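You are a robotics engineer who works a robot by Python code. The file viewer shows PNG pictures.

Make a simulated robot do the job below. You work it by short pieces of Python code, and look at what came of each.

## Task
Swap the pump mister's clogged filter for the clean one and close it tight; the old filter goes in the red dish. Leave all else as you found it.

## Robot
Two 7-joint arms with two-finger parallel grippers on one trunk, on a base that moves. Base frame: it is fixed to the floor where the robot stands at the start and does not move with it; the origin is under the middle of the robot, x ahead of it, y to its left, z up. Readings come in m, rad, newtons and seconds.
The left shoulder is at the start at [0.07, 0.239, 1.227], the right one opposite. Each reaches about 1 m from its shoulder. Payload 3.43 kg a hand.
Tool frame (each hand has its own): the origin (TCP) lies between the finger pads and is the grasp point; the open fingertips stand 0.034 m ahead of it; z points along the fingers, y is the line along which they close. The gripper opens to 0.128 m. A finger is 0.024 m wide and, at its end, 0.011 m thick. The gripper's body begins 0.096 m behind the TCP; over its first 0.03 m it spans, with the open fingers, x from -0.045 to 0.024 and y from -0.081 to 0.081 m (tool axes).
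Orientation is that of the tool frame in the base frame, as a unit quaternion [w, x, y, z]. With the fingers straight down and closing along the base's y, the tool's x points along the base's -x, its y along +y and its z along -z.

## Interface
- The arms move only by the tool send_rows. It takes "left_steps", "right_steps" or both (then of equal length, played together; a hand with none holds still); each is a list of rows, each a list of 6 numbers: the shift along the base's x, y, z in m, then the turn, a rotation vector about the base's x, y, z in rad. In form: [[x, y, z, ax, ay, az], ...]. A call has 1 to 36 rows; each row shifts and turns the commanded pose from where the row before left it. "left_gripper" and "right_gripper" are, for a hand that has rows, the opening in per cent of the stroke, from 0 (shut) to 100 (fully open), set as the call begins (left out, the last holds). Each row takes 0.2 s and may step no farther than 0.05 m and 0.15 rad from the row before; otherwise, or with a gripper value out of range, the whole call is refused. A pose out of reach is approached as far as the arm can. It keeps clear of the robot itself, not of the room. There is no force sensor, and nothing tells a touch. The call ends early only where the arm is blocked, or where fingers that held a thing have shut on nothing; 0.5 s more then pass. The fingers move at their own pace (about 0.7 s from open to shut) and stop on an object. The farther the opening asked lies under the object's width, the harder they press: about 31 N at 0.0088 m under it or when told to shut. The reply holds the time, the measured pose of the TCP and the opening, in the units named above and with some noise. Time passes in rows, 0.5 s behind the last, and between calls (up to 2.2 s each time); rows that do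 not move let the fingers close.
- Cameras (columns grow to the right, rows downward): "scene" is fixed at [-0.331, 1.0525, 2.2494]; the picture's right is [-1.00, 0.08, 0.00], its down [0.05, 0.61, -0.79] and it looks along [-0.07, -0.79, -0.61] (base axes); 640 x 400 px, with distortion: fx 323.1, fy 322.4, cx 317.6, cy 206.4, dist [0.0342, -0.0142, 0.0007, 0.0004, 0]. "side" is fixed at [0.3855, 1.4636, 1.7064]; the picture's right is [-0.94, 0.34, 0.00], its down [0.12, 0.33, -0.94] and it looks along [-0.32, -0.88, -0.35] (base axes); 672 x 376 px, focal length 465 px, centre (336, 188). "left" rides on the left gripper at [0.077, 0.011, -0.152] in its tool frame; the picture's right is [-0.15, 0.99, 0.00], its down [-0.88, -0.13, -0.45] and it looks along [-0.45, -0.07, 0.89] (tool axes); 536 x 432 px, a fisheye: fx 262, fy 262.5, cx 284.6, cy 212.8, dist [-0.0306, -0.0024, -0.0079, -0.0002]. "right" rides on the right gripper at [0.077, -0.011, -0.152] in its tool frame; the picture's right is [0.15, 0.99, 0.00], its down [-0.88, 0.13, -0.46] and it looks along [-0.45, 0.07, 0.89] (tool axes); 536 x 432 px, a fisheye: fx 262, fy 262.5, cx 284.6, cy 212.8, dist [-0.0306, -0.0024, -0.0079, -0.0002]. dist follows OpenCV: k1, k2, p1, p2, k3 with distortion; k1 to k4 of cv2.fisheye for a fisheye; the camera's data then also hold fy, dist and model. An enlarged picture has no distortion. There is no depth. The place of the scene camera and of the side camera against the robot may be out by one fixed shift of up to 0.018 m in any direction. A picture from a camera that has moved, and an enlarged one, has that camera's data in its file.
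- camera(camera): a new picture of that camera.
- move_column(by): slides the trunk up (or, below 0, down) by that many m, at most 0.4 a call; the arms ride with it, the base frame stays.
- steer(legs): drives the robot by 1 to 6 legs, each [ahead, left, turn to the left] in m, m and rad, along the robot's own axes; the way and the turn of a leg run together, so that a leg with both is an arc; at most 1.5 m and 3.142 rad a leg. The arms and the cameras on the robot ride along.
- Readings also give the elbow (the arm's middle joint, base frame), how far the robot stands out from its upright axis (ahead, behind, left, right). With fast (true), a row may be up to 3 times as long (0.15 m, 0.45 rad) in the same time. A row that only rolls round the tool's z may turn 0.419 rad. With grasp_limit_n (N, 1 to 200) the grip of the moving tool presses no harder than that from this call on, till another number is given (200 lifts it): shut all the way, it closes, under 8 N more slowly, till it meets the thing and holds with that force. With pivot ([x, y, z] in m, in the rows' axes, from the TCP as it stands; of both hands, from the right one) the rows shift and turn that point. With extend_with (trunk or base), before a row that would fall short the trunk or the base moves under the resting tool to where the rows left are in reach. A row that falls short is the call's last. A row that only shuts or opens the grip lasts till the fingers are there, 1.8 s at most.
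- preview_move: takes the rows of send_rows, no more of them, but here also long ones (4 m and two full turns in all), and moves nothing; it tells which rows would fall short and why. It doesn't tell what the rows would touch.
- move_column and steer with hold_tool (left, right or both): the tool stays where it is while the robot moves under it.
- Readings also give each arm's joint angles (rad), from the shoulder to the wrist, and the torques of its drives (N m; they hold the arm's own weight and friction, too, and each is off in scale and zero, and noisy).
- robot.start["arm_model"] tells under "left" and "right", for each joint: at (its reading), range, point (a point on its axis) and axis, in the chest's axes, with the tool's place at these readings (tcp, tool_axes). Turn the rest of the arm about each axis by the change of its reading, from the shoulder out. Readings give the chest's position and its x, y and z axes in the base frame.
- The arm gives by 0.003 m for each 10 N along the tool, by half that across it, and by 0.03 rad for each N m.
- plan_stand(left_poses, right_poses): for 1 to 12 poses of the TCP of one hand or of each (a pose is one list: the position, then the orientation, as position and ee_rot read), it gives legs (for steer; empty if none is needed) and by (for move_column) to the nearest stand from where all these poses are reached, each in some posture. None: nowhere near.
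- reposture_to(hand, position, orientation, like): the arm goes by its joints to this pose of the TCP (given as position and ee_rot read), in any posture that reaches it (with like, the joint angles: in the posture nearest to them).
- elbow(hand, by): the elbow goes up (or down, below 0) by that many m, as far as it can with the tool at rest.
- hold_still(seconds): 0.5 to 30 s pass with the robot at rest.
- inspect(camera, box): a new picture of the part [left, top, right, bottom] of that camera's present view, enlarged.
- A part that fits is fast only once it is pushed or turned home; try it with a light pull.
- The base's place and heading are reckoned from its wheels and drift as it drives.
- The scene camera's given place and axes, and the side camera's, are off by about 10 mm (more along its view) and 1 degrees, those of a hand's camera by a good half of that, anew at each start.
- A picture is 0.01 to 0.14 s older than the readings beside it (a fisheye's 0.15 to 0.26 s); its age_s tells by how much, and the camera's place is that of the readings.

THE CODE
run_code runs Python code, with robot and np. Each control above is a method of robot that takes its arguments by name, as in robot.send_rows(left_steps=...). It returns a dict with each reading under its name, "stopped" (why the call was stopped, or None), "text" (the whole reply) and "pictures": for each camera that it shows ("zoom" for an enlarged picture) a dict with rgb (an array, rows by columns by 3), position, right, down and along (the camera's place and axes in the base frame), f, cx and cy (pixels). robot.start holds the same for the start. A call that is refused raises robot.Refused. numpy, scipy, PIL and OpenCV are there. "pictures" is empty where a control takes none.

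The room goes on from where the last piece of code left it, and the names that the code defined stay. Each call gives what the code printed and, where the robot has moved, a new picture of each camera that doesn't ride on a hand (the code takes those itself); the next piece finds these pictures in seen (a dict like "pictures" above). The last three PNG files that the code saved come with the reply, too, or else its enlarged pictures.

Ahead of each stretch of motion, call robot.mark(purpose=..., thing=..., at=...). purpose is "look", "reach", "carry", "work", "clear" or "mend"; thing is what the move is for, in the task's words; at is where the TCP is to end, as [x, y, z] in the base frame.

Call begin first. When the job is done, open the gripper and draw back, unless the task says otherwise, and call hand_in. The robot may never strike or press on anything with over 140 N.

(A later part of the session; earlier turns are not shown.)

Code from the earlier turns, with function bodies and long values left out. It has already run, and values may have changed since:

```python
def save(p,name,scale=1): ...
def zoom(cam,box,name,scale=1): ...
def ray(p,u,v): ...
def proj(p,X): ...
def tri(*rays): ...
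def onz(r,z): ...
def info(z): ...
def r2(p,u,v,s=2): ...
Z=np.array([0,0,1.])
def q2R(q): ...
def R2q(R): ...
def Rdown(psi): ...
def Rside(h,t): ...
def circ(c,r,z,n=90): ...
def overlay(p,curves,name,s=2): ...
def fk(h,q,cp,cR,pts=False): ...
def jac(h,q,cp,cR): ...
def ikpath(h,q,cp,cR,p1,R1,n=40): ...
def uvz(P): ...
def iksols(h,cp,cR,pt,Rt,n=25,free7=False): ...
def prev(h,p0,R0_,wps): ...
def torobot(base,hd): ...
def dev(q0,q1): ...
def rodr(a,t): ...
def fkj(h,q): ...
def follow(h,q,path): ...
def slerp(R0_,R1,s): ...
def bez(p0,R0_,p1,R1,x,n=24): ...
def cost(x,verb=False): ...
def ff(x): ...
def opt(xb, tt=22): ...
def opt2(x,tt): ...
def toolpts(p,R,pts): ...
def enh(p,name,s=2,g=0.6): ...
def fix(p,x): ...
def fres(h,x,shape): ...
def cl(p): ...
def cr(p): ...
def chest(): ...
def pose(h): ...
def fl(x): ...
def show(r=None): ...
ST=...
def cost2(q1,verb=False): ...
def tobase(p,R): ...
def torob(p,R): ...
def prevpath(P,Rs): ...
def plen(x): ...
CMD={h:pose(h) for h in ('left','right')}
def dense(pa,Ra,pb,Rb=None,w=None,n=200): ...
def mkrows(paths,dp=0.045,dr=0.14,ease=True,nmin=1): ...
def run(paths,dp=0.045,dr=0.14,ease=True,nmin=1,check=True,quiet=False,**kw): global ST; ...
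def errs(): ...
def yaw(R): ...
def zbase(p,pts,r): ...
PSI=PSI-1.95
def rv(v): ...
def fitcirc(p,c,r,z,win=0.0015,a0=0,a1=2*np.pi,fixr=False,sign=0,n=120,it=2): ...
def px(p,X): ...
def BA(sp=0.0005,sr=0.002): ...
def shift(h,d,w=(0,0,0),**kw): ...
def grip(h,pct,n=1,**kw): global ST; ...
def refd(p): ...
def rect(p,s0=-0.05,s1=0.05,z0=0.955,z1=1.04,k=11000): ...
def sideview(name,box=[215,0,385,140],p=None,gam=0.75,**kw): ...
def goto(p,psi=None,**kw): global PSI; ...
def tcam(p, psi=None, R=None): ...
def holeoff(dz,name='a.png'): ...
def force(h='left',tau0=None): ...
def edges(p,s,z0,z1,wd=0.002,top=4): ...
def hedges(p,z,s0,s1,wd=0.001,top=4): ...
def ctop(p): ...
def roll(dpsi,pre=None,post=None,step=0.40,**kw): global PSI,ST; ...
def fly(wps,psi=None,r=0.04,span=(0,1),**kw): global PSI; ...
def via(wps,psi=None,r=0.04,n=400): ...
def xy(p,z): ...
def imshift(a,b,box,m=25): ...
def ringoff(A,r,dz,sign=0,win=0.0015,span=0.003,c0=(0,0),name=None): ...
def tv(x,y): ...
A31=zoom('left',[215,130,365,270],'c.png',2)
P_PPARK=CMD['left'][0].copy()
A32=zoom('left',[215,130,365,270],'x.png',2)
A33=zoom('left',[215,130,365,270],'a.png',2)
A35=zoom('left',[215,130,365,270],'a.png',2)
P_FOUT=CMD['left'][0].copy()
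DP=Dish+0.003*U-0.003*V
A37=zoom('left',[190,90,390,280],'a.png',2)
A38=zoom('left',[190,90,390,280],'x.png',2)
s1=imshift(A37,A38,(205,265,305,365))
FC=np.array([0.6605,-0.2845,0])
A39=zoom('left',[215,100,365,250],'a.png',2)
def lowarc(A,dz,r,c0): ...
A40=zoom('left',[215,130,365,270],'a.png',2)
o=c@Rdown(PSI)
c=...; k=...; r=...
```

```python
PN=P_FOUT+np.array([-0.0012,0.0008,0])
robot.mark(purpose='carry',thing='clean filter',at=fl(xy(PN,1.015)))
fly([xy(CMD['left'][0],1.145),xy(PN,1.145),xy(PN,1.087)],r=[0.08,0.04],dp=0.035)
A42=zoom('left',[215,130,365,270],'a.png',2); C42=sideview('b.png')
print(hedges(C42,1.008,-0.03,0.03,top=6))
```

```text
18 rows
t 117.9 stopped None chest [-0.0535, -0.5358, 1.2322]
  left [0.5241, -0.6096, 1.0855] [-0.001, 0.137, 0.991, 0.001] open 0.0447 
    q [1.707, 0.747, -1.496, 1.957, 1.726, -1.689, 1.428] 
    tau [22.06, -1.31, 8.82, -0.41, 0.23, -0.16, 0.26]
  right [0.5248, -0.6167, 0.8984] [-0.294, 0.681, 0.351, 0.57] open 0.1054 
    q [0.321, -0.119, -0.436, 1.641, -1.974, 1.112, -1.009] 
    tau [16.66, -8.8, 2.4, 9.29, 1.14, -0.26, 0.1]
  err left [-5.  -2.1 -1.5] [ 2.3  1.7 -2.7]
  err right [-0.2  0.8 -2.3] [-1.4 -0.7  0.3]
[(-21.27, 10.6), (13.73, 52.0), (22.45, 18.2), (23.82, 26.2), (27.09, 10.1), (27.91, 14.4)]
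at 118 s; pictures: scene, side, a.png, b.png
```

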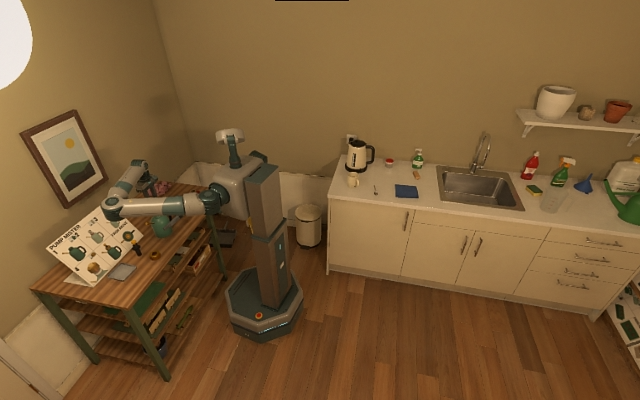

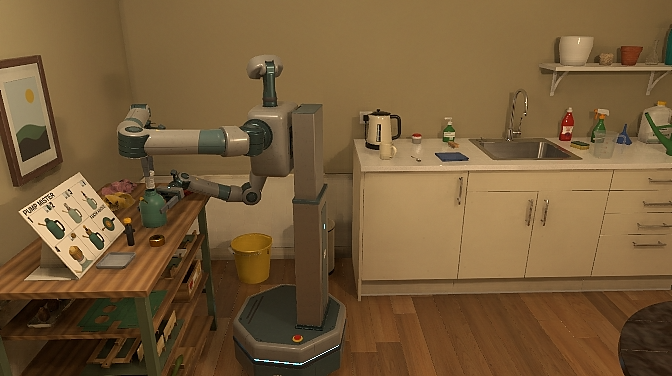

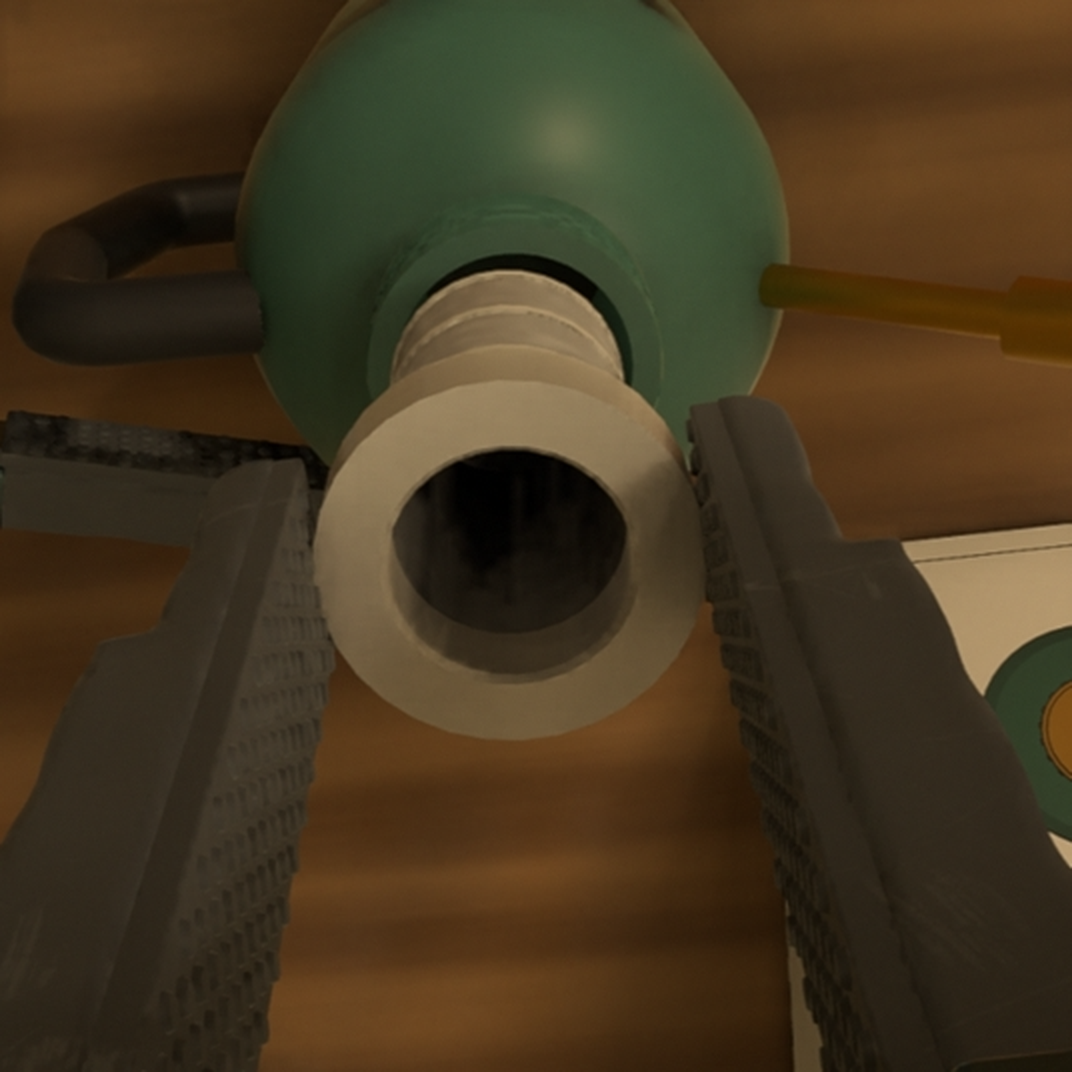

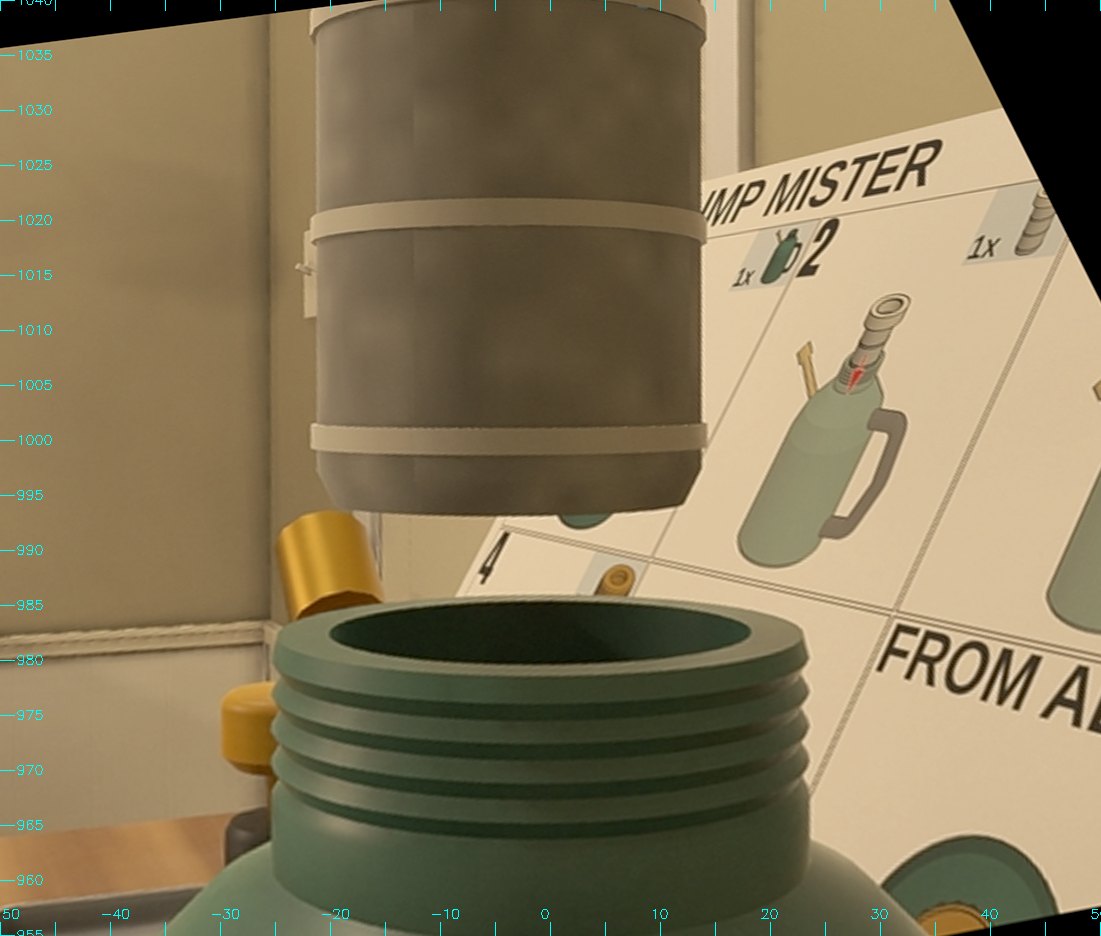

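```python
def uparc(A,dz,r,c0,half=1.2,win=0.0015,fixr=False,sign=0):
    q=tcam(A); ax=np.arctan2(Rdown(PSI)[1,0],Rdown(PSI)[0,0])
    return fitcirc(q,np.array([c0[0],c0[1],dz]),r,dz,win,a0=ax-half,a1=ax+half,it=4,fixr=fixr,sign=sign)
goto(CMD['left'][0]+tv(-0.0021,0.0008)-Z*0.007,nmin=3)
A43=zoom('left',[215,130,365,270],'a.png',2); C43=sideview('b.png')
print(hedges(C43,1.003,-0.03,0.02,top=4))
```

```text
3 rows
t 118.9 stopped None chest [-0.0535, -0.5358, 1.2322]
  left [0.5293, -0.6091, 1.0787] [-0.002, 0.137, 0.991, 0.001] open 0.0447 
    q [1.695, 0.75, -1.501, 1.95, 1.712, -1.682, 1.415] 
    tau [21.62, -0.76, 9.24, -0.05, 0.37, -0.24, 0.24]
  right [0.5248, -0.6167, 0.8984] [-0.294, 0.681, 0.351, 0.571] open 0.1054 
    q [0.321, -0.117, -0.436, 1.641, -1.974, 1.112, -1.009] 
    tau [15.5, -8.69, 2.74, 9.67, 1.14, -0.47, 0.1]
  err left [-2.  -1.8 -1.3] [ 2.5  3.7 -2.7]
  err right [-0.2  0.8 -2.3] [-0.7 -2.1 -0.3]
[(-25.36, 9.3), (-18.45, 9.6), (-18.0, 4.0), (16.09, 48.5)]
at 119 s; pictures: scene, side, a.png, b.png
```

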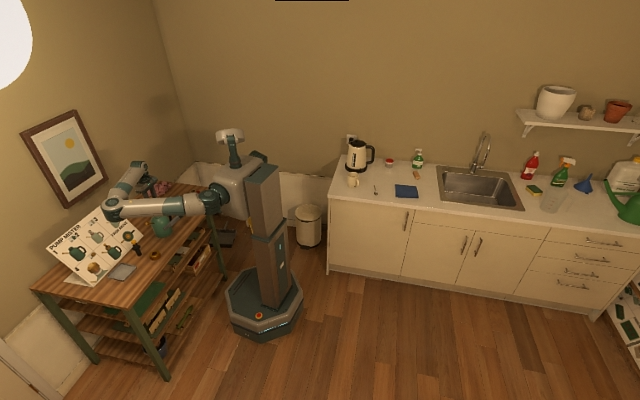

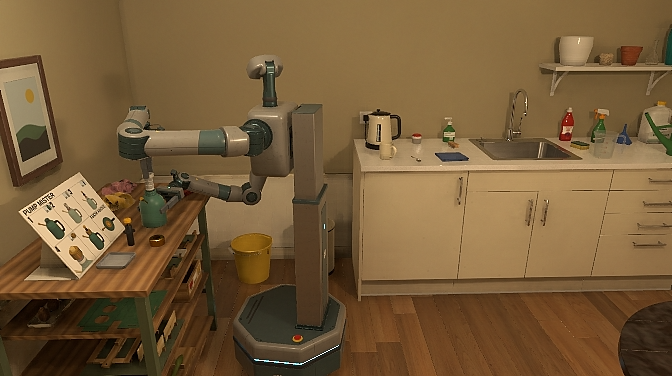

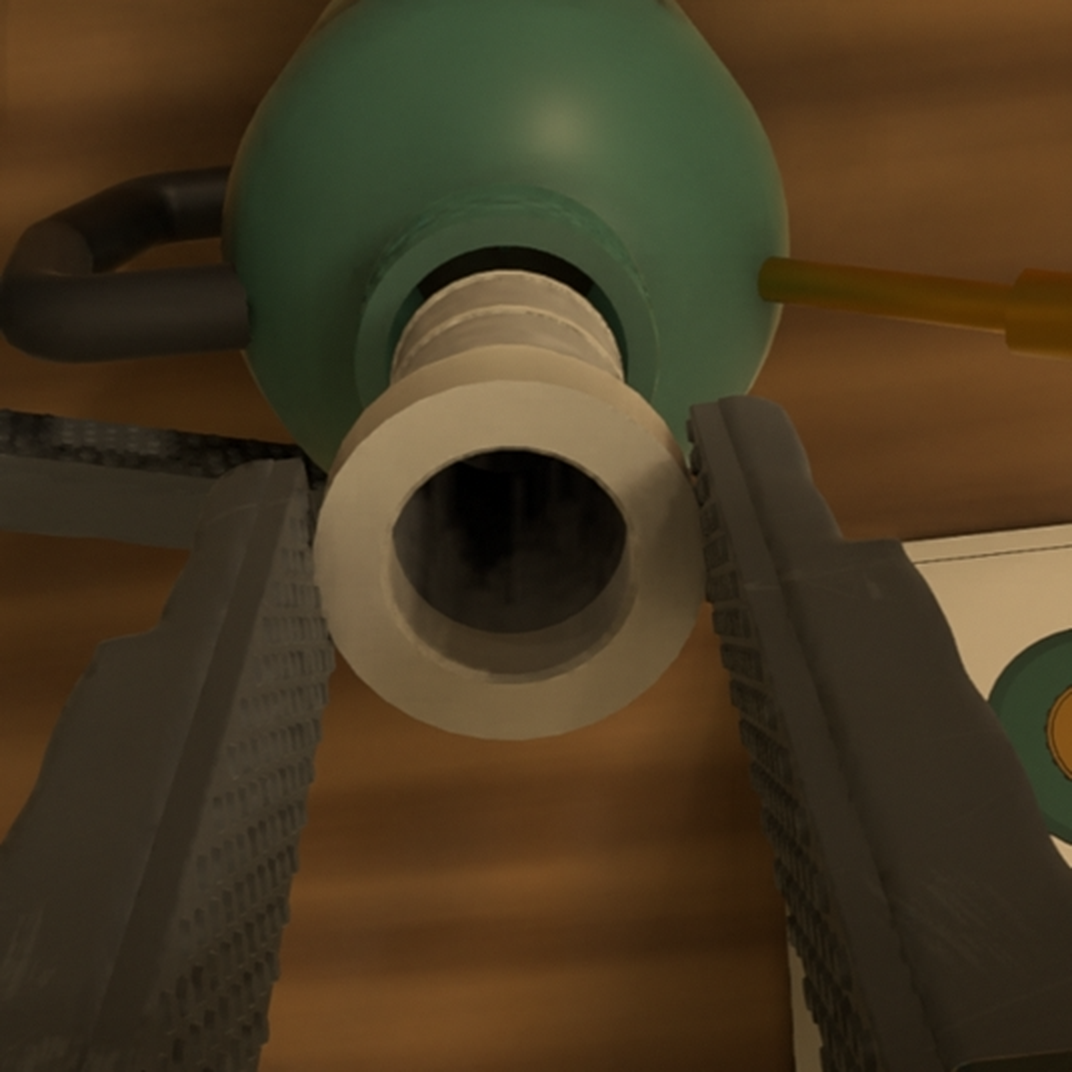

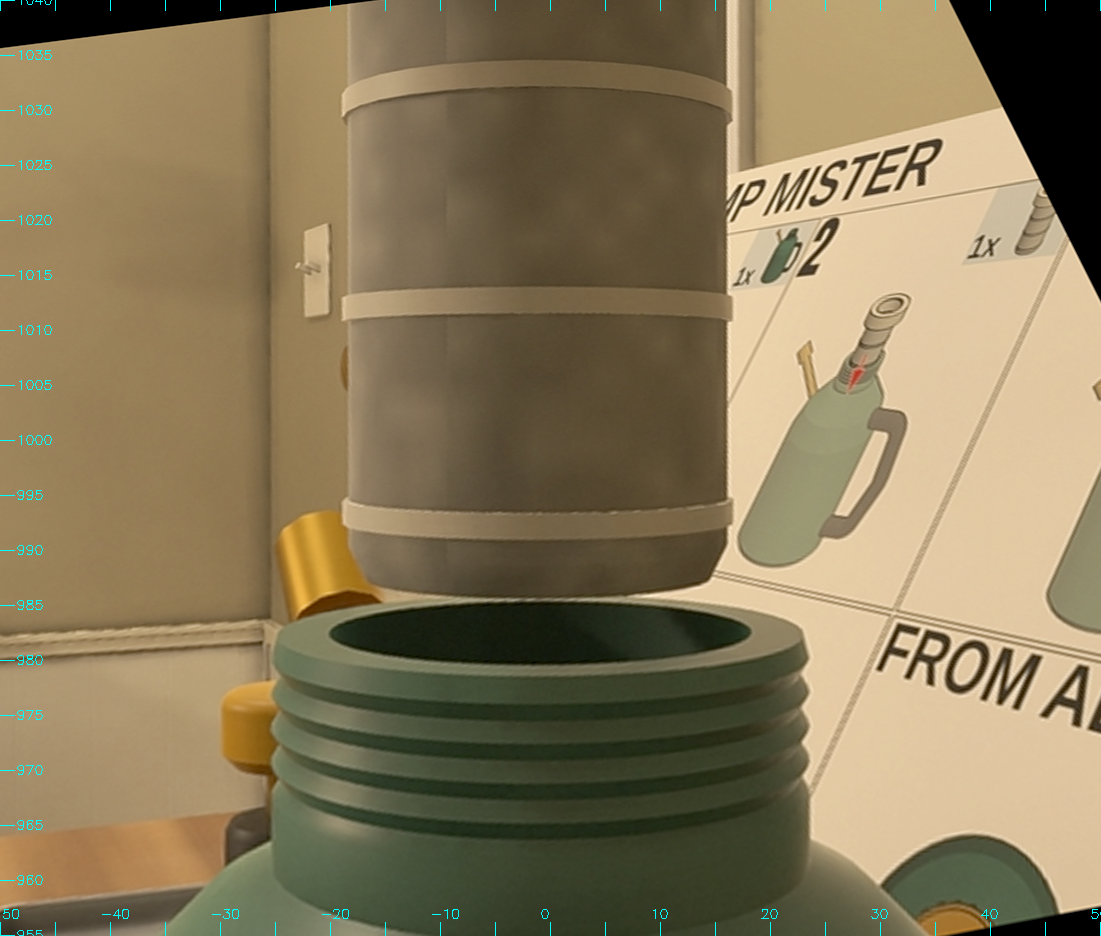

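```python
goto(CMD['left'][0]-Z*0.059,dp=0.009); force()
A44=zoom('left',[215,130,365,270],'a.png',2); C44=sideview('b.png')
```

```text
8 rows
t 120.9 stopped None chest [-0.0536, -0.5362, 1.2271]
  left [0.5313, -0.6073, 1.0221] [-0.002, 0.138, 0.99, 0.001] open 0.0447 
    q [1.632, 0.761, -1.562, 1.97, 1.63, -1.602, 1.414] 
    tau [23.02, -0.48, 9.62, -1.11, 0.11, -0.28, 0.21]
  right [0.5247, -0.6167, 0.8984] [-0.294, 0.681, 0.351, 0.57] open 0.1054 
    q [0.323, -0.119, -0.436, 1.648, -1.977, 1.115, -0.997] 
    tau [15.68, -9.48, 2.92, 9.87, 1.32, -0.57, -0.2]
  err left [-0.  -0.   1.1] [ 2.5  3.7 -5. ]
  err right [-0.3  0.8 -2.3] [-1.4 -0.7  0.3]
  force by left [ 2.  -1.2  1.2] moment [ 0.3   0.33 -0.04]
at 121 s; pictures: scene, side, a.png, b.png
```

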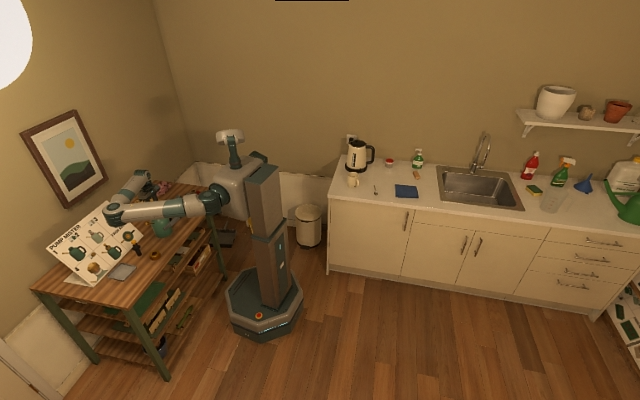

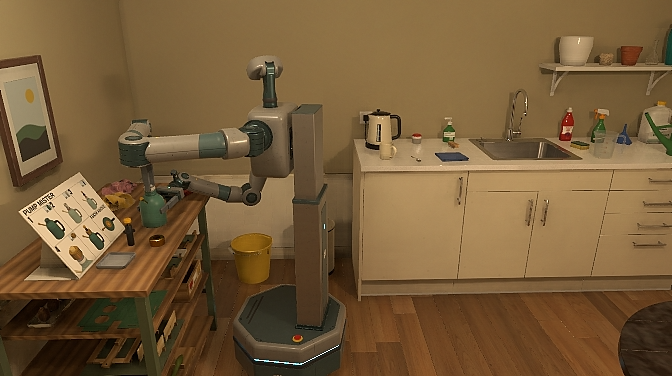

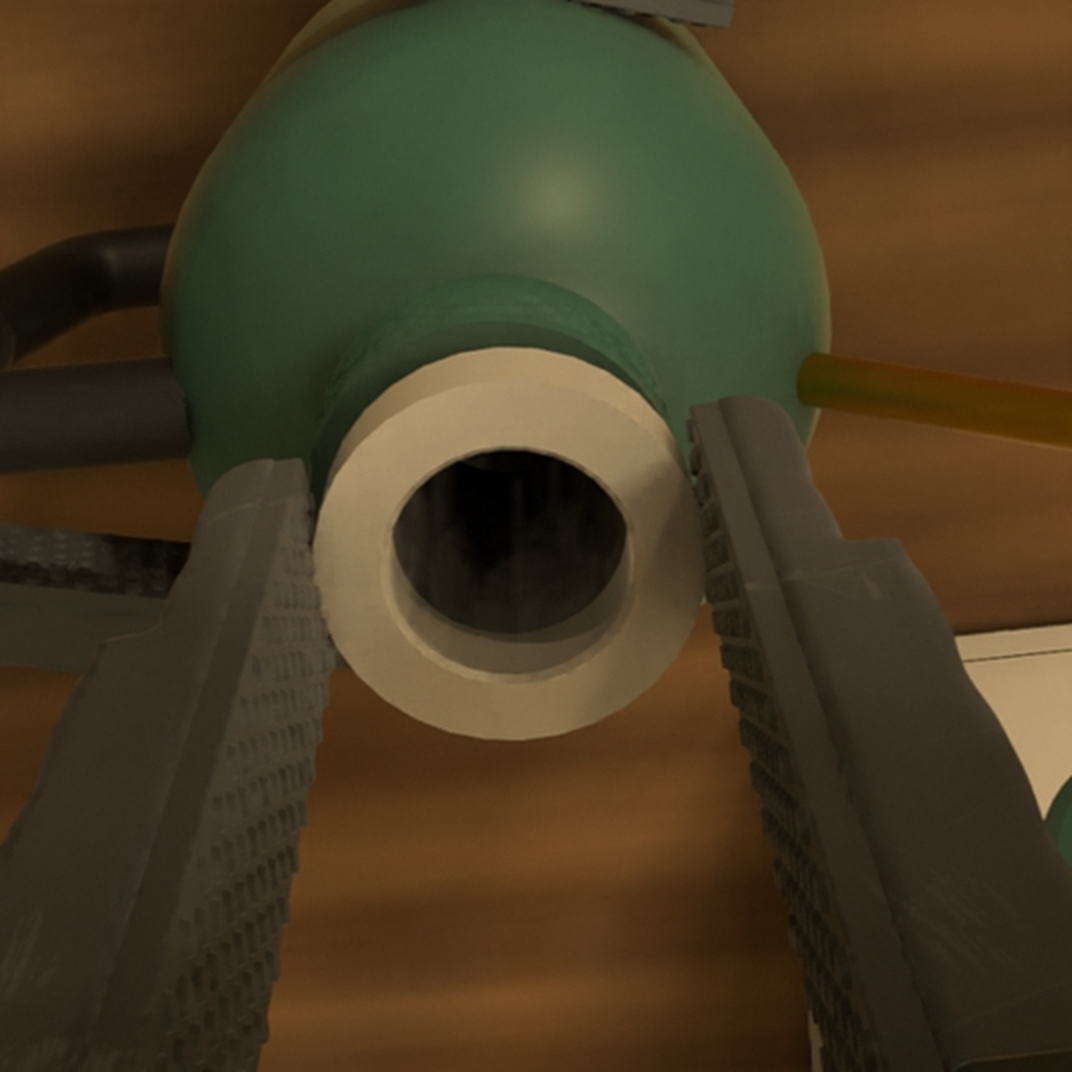

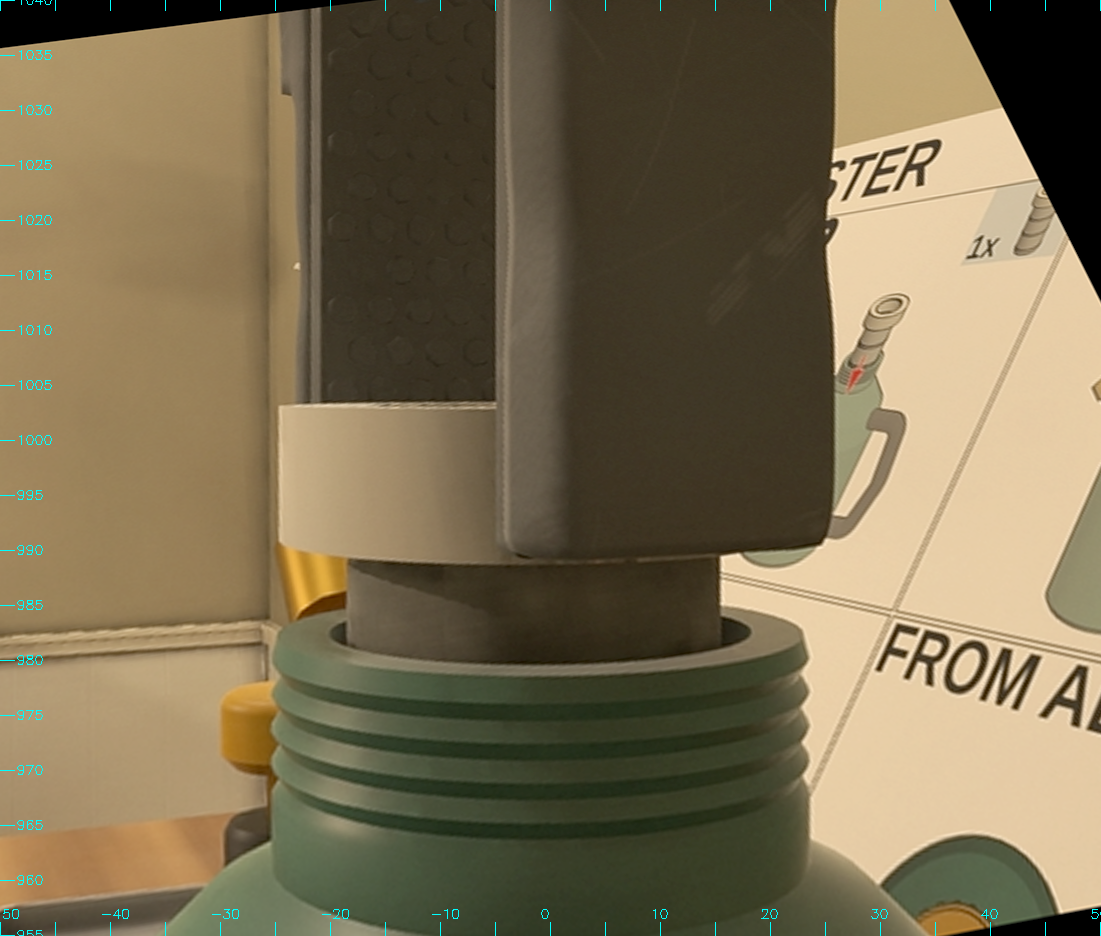

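```python
robot.mark(purpose='work',thing='clean filter',at=fl(CMD['left'][0]-Z*0.009))
p=CMD['left'][0]+tv(0.0,-0.0014)
fly([p-Z*0.004,p-Z*0.0105],r=0.001,nmin=5); force()
A45=zoom('left',[215,130,365,270],'a.png',2); C45=sideview('b.png')
```

```text
5 rows
t 122.1 stopped None chest [-0.0557, -0.5353, 1.2288]
  left [0.53, -0.6075, 1.0146] [-0.001, 0.138, 0.99, 0.001] open 0.0447 
    q [1.618, 0.756, -1.566, 1.97, 1.616, -1.595, 1.419] 
    tau [18.95, -0.62, 7.06, -0.51, -0.24, 0.39, 0.22]
  right [0.5247, -0.6167, 0.8984] [-0.294, 0.681, 0.351, 0.57] open 0.1054 
    q [0.323, -0.119, -0.436, 1.646, -1.976, 1.115, -1.0] 
    tau [16.53, -9.64, 2.21, 9.94, 1.53, -0.15, -0.04]
  err left [-0.9  1.1  4.1] [ 2.3  1.7 -5. ]
  err right [-0.3  0.8 -2.3] [-1.4 -0.7  0.3]
  force by left [ 2.4 -3.4 -8.2] moment [ 0.11  0.16 -0.04]
at 122 s; pictures: scene, side, a.png, b.png
```

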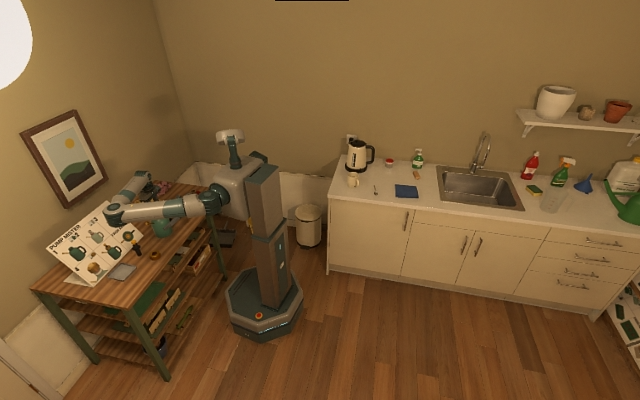

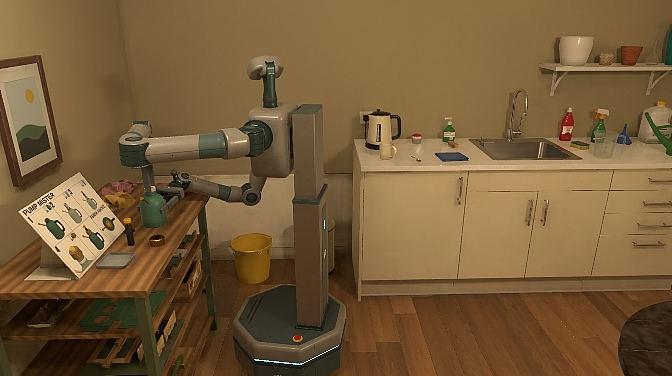

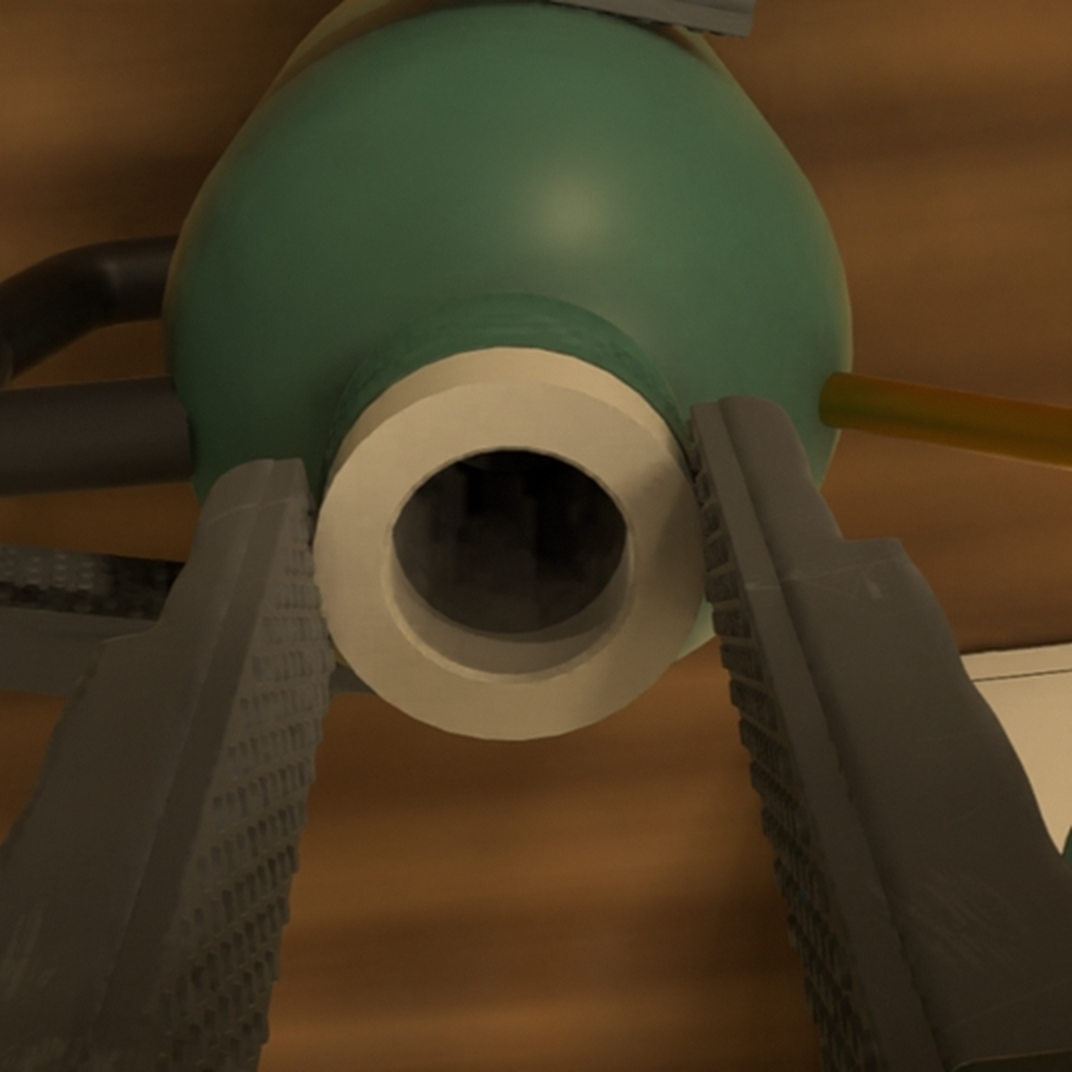

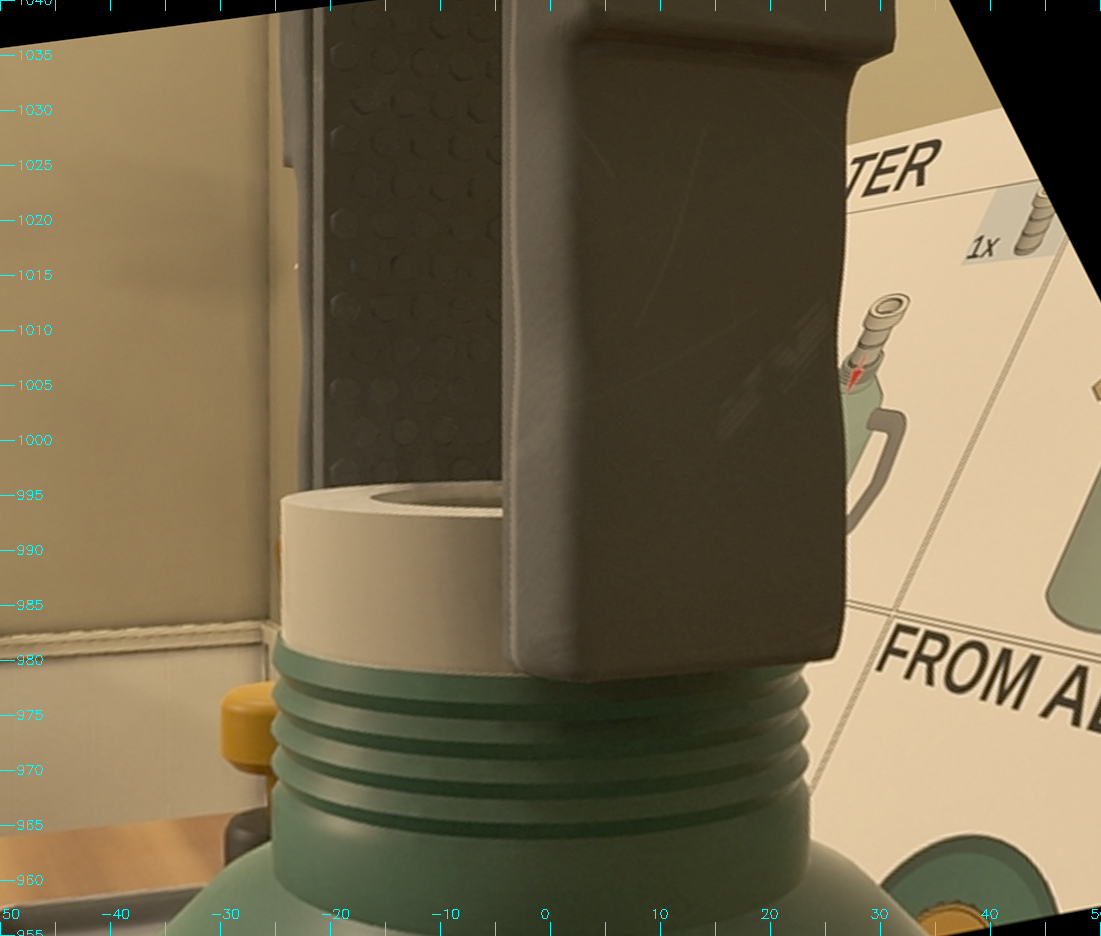

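```python
P_FSEAT=CMD['left'][0].copy()
robot.mark(purpose='clear',thing='clean filter',at=fl(xy(P_FSEAT,1.07)))
goto(CMD['left'][0]+Z*0.003,left_gripper=52)
robot.mark(purpose='reach',thing="pump mister's pump",at=fl(P_PPARK))
PP2=P_PPARK+tv(-0.0005,-0.0008)
fly([xy(P_FSEAT,1.085),xy(PP2,1.075),xy(PP2,0.945)],r=[0.04,0.06],dp=0.035)
C46=sideview('b.png'); print(hedges(C46,0.988,-0.03,0.03))
A46=zoom('left',[215,130,365,270],'a.png',2)
d0=ringoff(A32,0.0232,-0.039,sign=1)
d=ringoff(A46,0.0232,-0.039-(ST['left_position'][2]-0.9207),sign=1,name='a.png')
```

```text
2 rows
t 122.9 stopped None chest [-0.0536, -0.5367, 1.2278]
  left [0.5292, -0.6088, 1.014] [-0.002, 0.138, 0.99, 0.001] open 0.0668 
    q [1.616, 0.756, -1.566, 1.97, 1.614, -1.593, 1.419] 
    tau [22.64, -0.24, 9.28, 0.6, 0.41, -0.43, 0.31]
  right [0.5247, -0.6167, 0.8984] [-0.294, 0.681, 0.351, 0.57] open 0.1054 
    q [0.323, -0.119, -0.436, 1.648, -1.977, 1.115, -0.998] 
    tau [16.02, -9.71, 2.44, 9.29, 1.22, -0.47, 0.03]
  err left [-1.7 -0.2  0.5] [ 2.5  3.7 -5. ]
  err right [-0.3  0.8 -2.3] [-1.4 -0.7  0.3]
12 rows
t 125.7 stopped None chest [-0.0541, -0.5351, 1.2298]
  left [0.619, -0.4147, 0.9425] [-0.003, 0.138, 0.99, 0.001] open 0.0668 
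    q [1.482, 1.157, -1.59, 1.89, 1.503, -1.489, 0.939] 
    tau [17.1, 2.97, 10.19, 0.86, 0.07, -0.22, 0.43]
  right [0.5246, -0.6167, 0.8984] [-0.294, 0.681, 0.351, 0.57] open 0.1054 
    q [0.321, -0.117, -0.436, 1.642, -1.972, 1.114, -1.007] 
    tau [16.75, -9.26, 2.59, 8.71, 1.41, -0.26, 0.03]
  err left [-0.3  2.6 -2.5] [ 2.8  5.7 -5. ]
  err right [-0.4  0.8 -2.3] [-1.4 -0.7  0.3]
[(-25.55, 19.3), (-24.45, 41.1), (-24.0, 6.3), (22.36, 32.1)]
ring rel TCP mm [  1.26  -1.01 -39.  ] r 23.28 65 tool xy [-1.48 -0.63]
ring rel TCP mm [ -1.64  -0.89 -60.8 ] r 22.84 68 tool xy [ 1.34 -1.3 ]
at 126 s; pictures: scene, side, b.png, a.png
```

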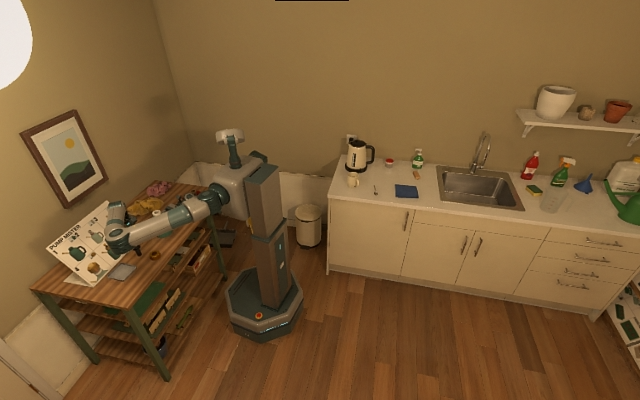

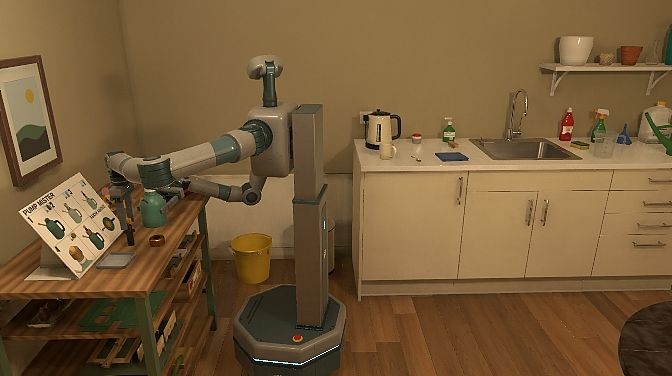

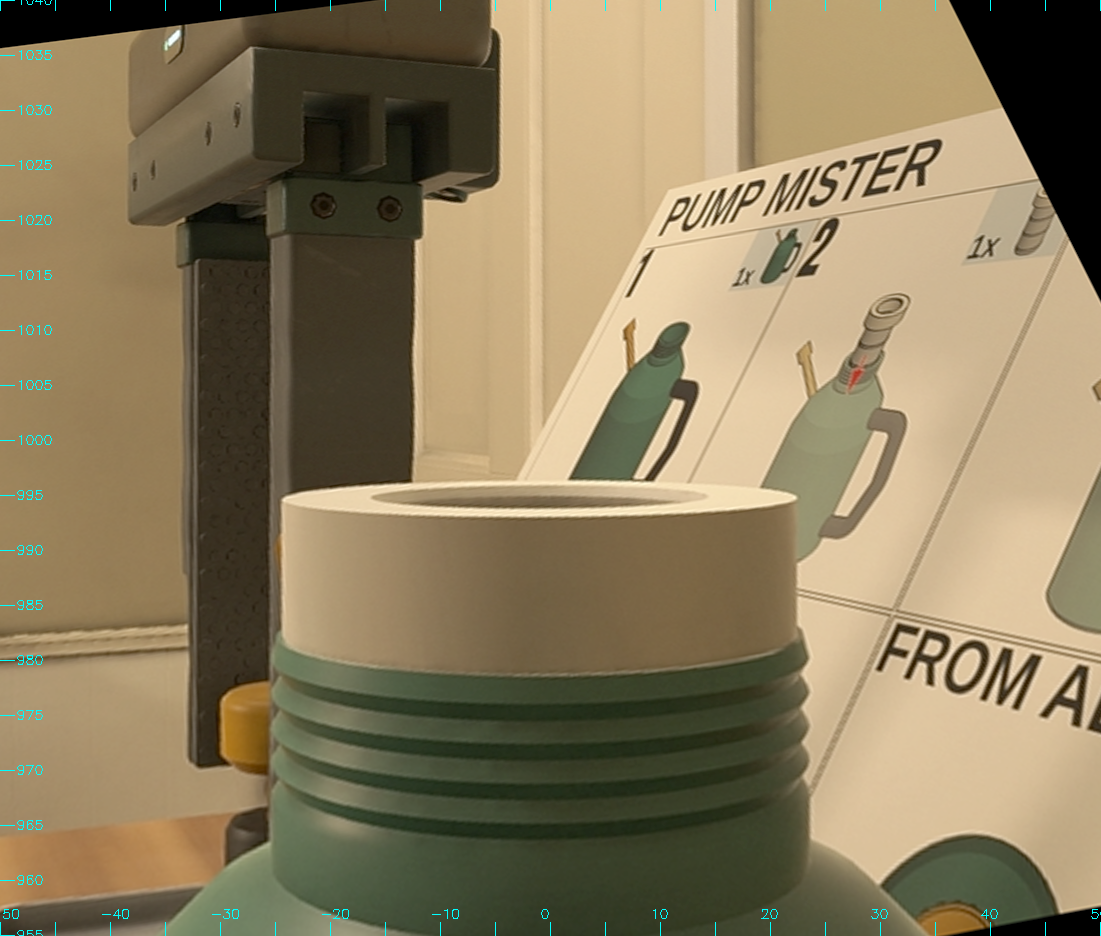

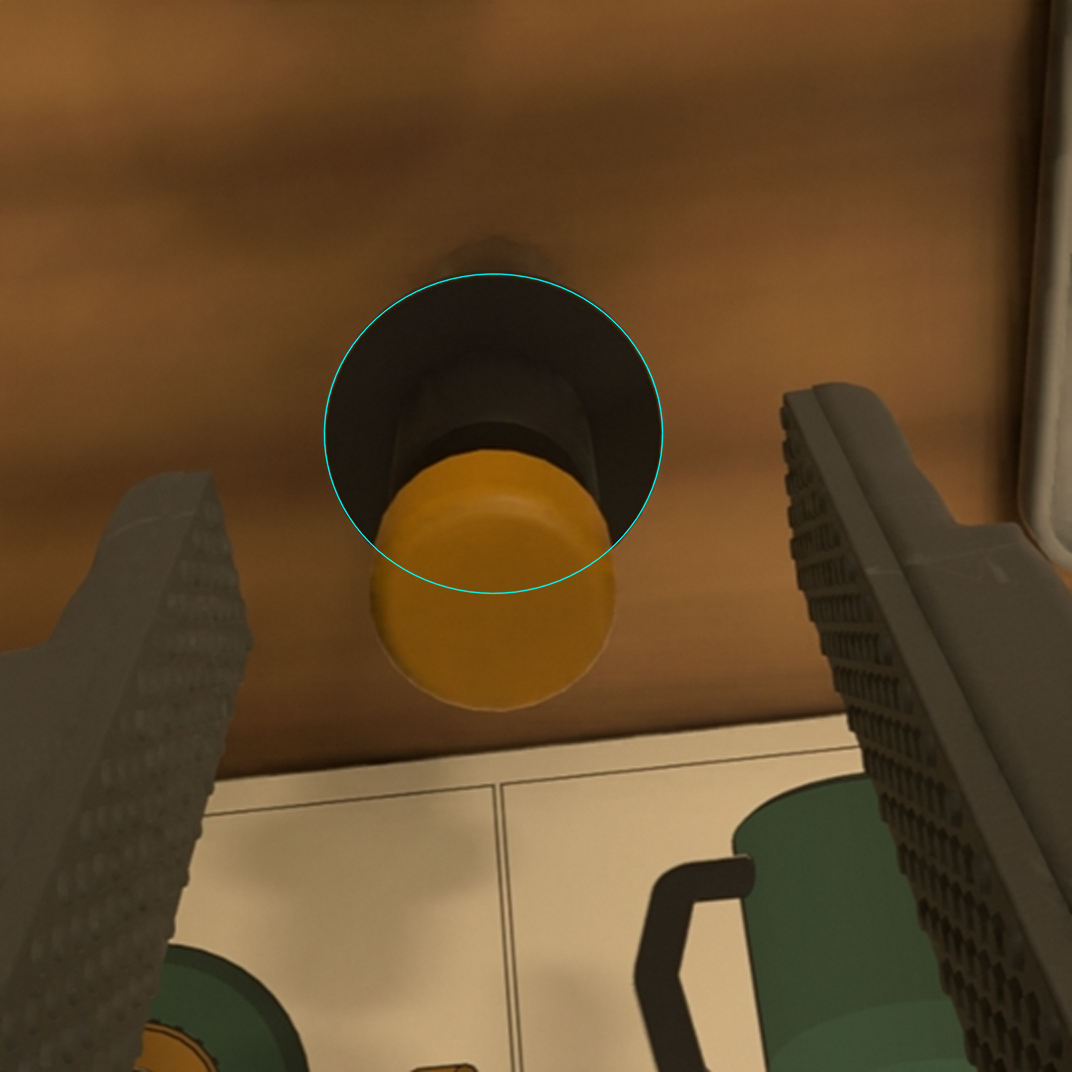

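```python
goto(CMD['left'][0]+tv(0.0006,-0.0009)-Z*0.0222,dp=0.012,left_gripper=32)
A47=zoom('left',[215,130,365,270],'x.png',2); d=ringoff(A47,0.0232,-0.039-(ST['left_position'][2]-0.9207),sign=1,name='x.png'); o=d@Rdown(PSI)
assert abs(o[1]-0.0003)<0.0015 and abs(o[0])<0.003
grip('left',0,grasp_limit_n=25)
A48=zoom('left',[215,130,365,270],'x.png',2); s1=imshift(A31,A48,(205,265,305,420)); print('pump in hand vs before',s1)
assert 0.024<ST['left_opening']<0.029 and abs(s1[1])<15
PN2=P_FSEAT+tv(-0.0015+s1[1]/4200,0.0005)
robot.mark(purpose='carry',thing="pump mister's pump",at=fl(xy(PN2,1.033)))
fly([xy(CMD['left'][0],1.15),xy(PN2,1.15),xy(PN2,1.105)],r=[0.07,0.03],dp=0.03)
A49=zoom('left',[215,130,365,270],'a.png',2); C49=sideview('b.png'); print(hedges(C49,1.015,-0.022,0.022))
```

```text
3 rows
t 126.8 stopped None chest [-0.0541, -0.5352, 1.2298]
  left [0.6168, -0.4177, 0.9227] [-0.001, 0.137, 0.991, 0.001] open 0.0427 
    q [1.445, 1.148, -1.599, 1.885, 1.473, -1.452, 0.948] 
    tau [17.47, 1.64, 10.28, 1.24, 0.16, -0.17, 0.3]
  right [0.5246, -0.6167, 0.8984] [-0.294, 0.681, 0.351, 0.571] open 0.1054 
    q [0.321, -0.117, -0.436, 1.642, -1.972, 1.114, -1.007] 
    tau [15.83, -9.51, 3.02, 9.69, 1.41, -0.69, -0.1]
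  err left [-1.7  0.3 -0.1] [ 2.3  1.7 -2.7]
  err right [-0.4  0.8 -2.3] [-0.7 -2.1 -0.3]
ring rel TCP mm [ -0.77   1.09 -41.  ] r 23.14 61 tool xy [1.04 0.84]
t 127.8 stopped None chest [-0.0541, -0.5352, 1.2298]
  left [0.6169, -0.4176, 0.9222] [0.0, 0.138, 0.99, 0.0] open 0.0261 
    q [1.443, 1.148, -1.599, 1.885, 1.473, -1.45, 0.946] 
    tau [17.42, 2.04, 9.63, -0.4, 0.35, -0.44, 0.3]
  right [0.5246, -0.6167, 0.8984] [-0.295, 0.681, 0.352, 0.57] open 0.1054 
    q [0.321, -0.117, -0.436, 1.642, -1.972, 1.114, -1.007] 
    tau [15.84, -9.41, 2.35, 9.07, 1.43, -0.58, -0.07]
  err left [-1.6  0.4 -0.6] [ 0.  0. -5.]
  err right [-0.4  0.8 -2.3] [-1.2 -0.6  2.8]
pump in hand vs before (-0.75, -3.75, 0.963)
16 rows
t 131.5 stopped None chest [-0.0539, -0.5363, 1.2311]
  left [0.5332, -0.6085, 1.1038] [-0.001, 0.138, 0.99, 0.0] open 0.0261 
    q [1.74, 0.745, -1.491, 1.923, 1.754, -1.71, 1.4] 
    tau [22.68, -0.72, 9.59, -0.43, 0.2, -0.19, 0.07]
  right [0.5248, -0.6166, 0.8984] [-0.294, 0.681, 0.351, 0.571] open 0.1054 
    q [0.321, -0.117, -0.436, 1.641, -1.974, 1.114, -1.007] 
    tau [15.9, -9.41, 2.63, 8.76, 1.47, -0.55, -0.27]
  err left [-0.2  0.3 -1.2] [ 0.3  2.  -5. ]
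  err right [-0.2  0.9 -2.3] [-0.7 -2.1 -0.3]
[(-20.18, 28.2), (-12.82, 37.4), (13.18, 59.4), (19.27, 24.4)]
at 132 s; pictures: scene, side, x.png, a.png, b.png
```

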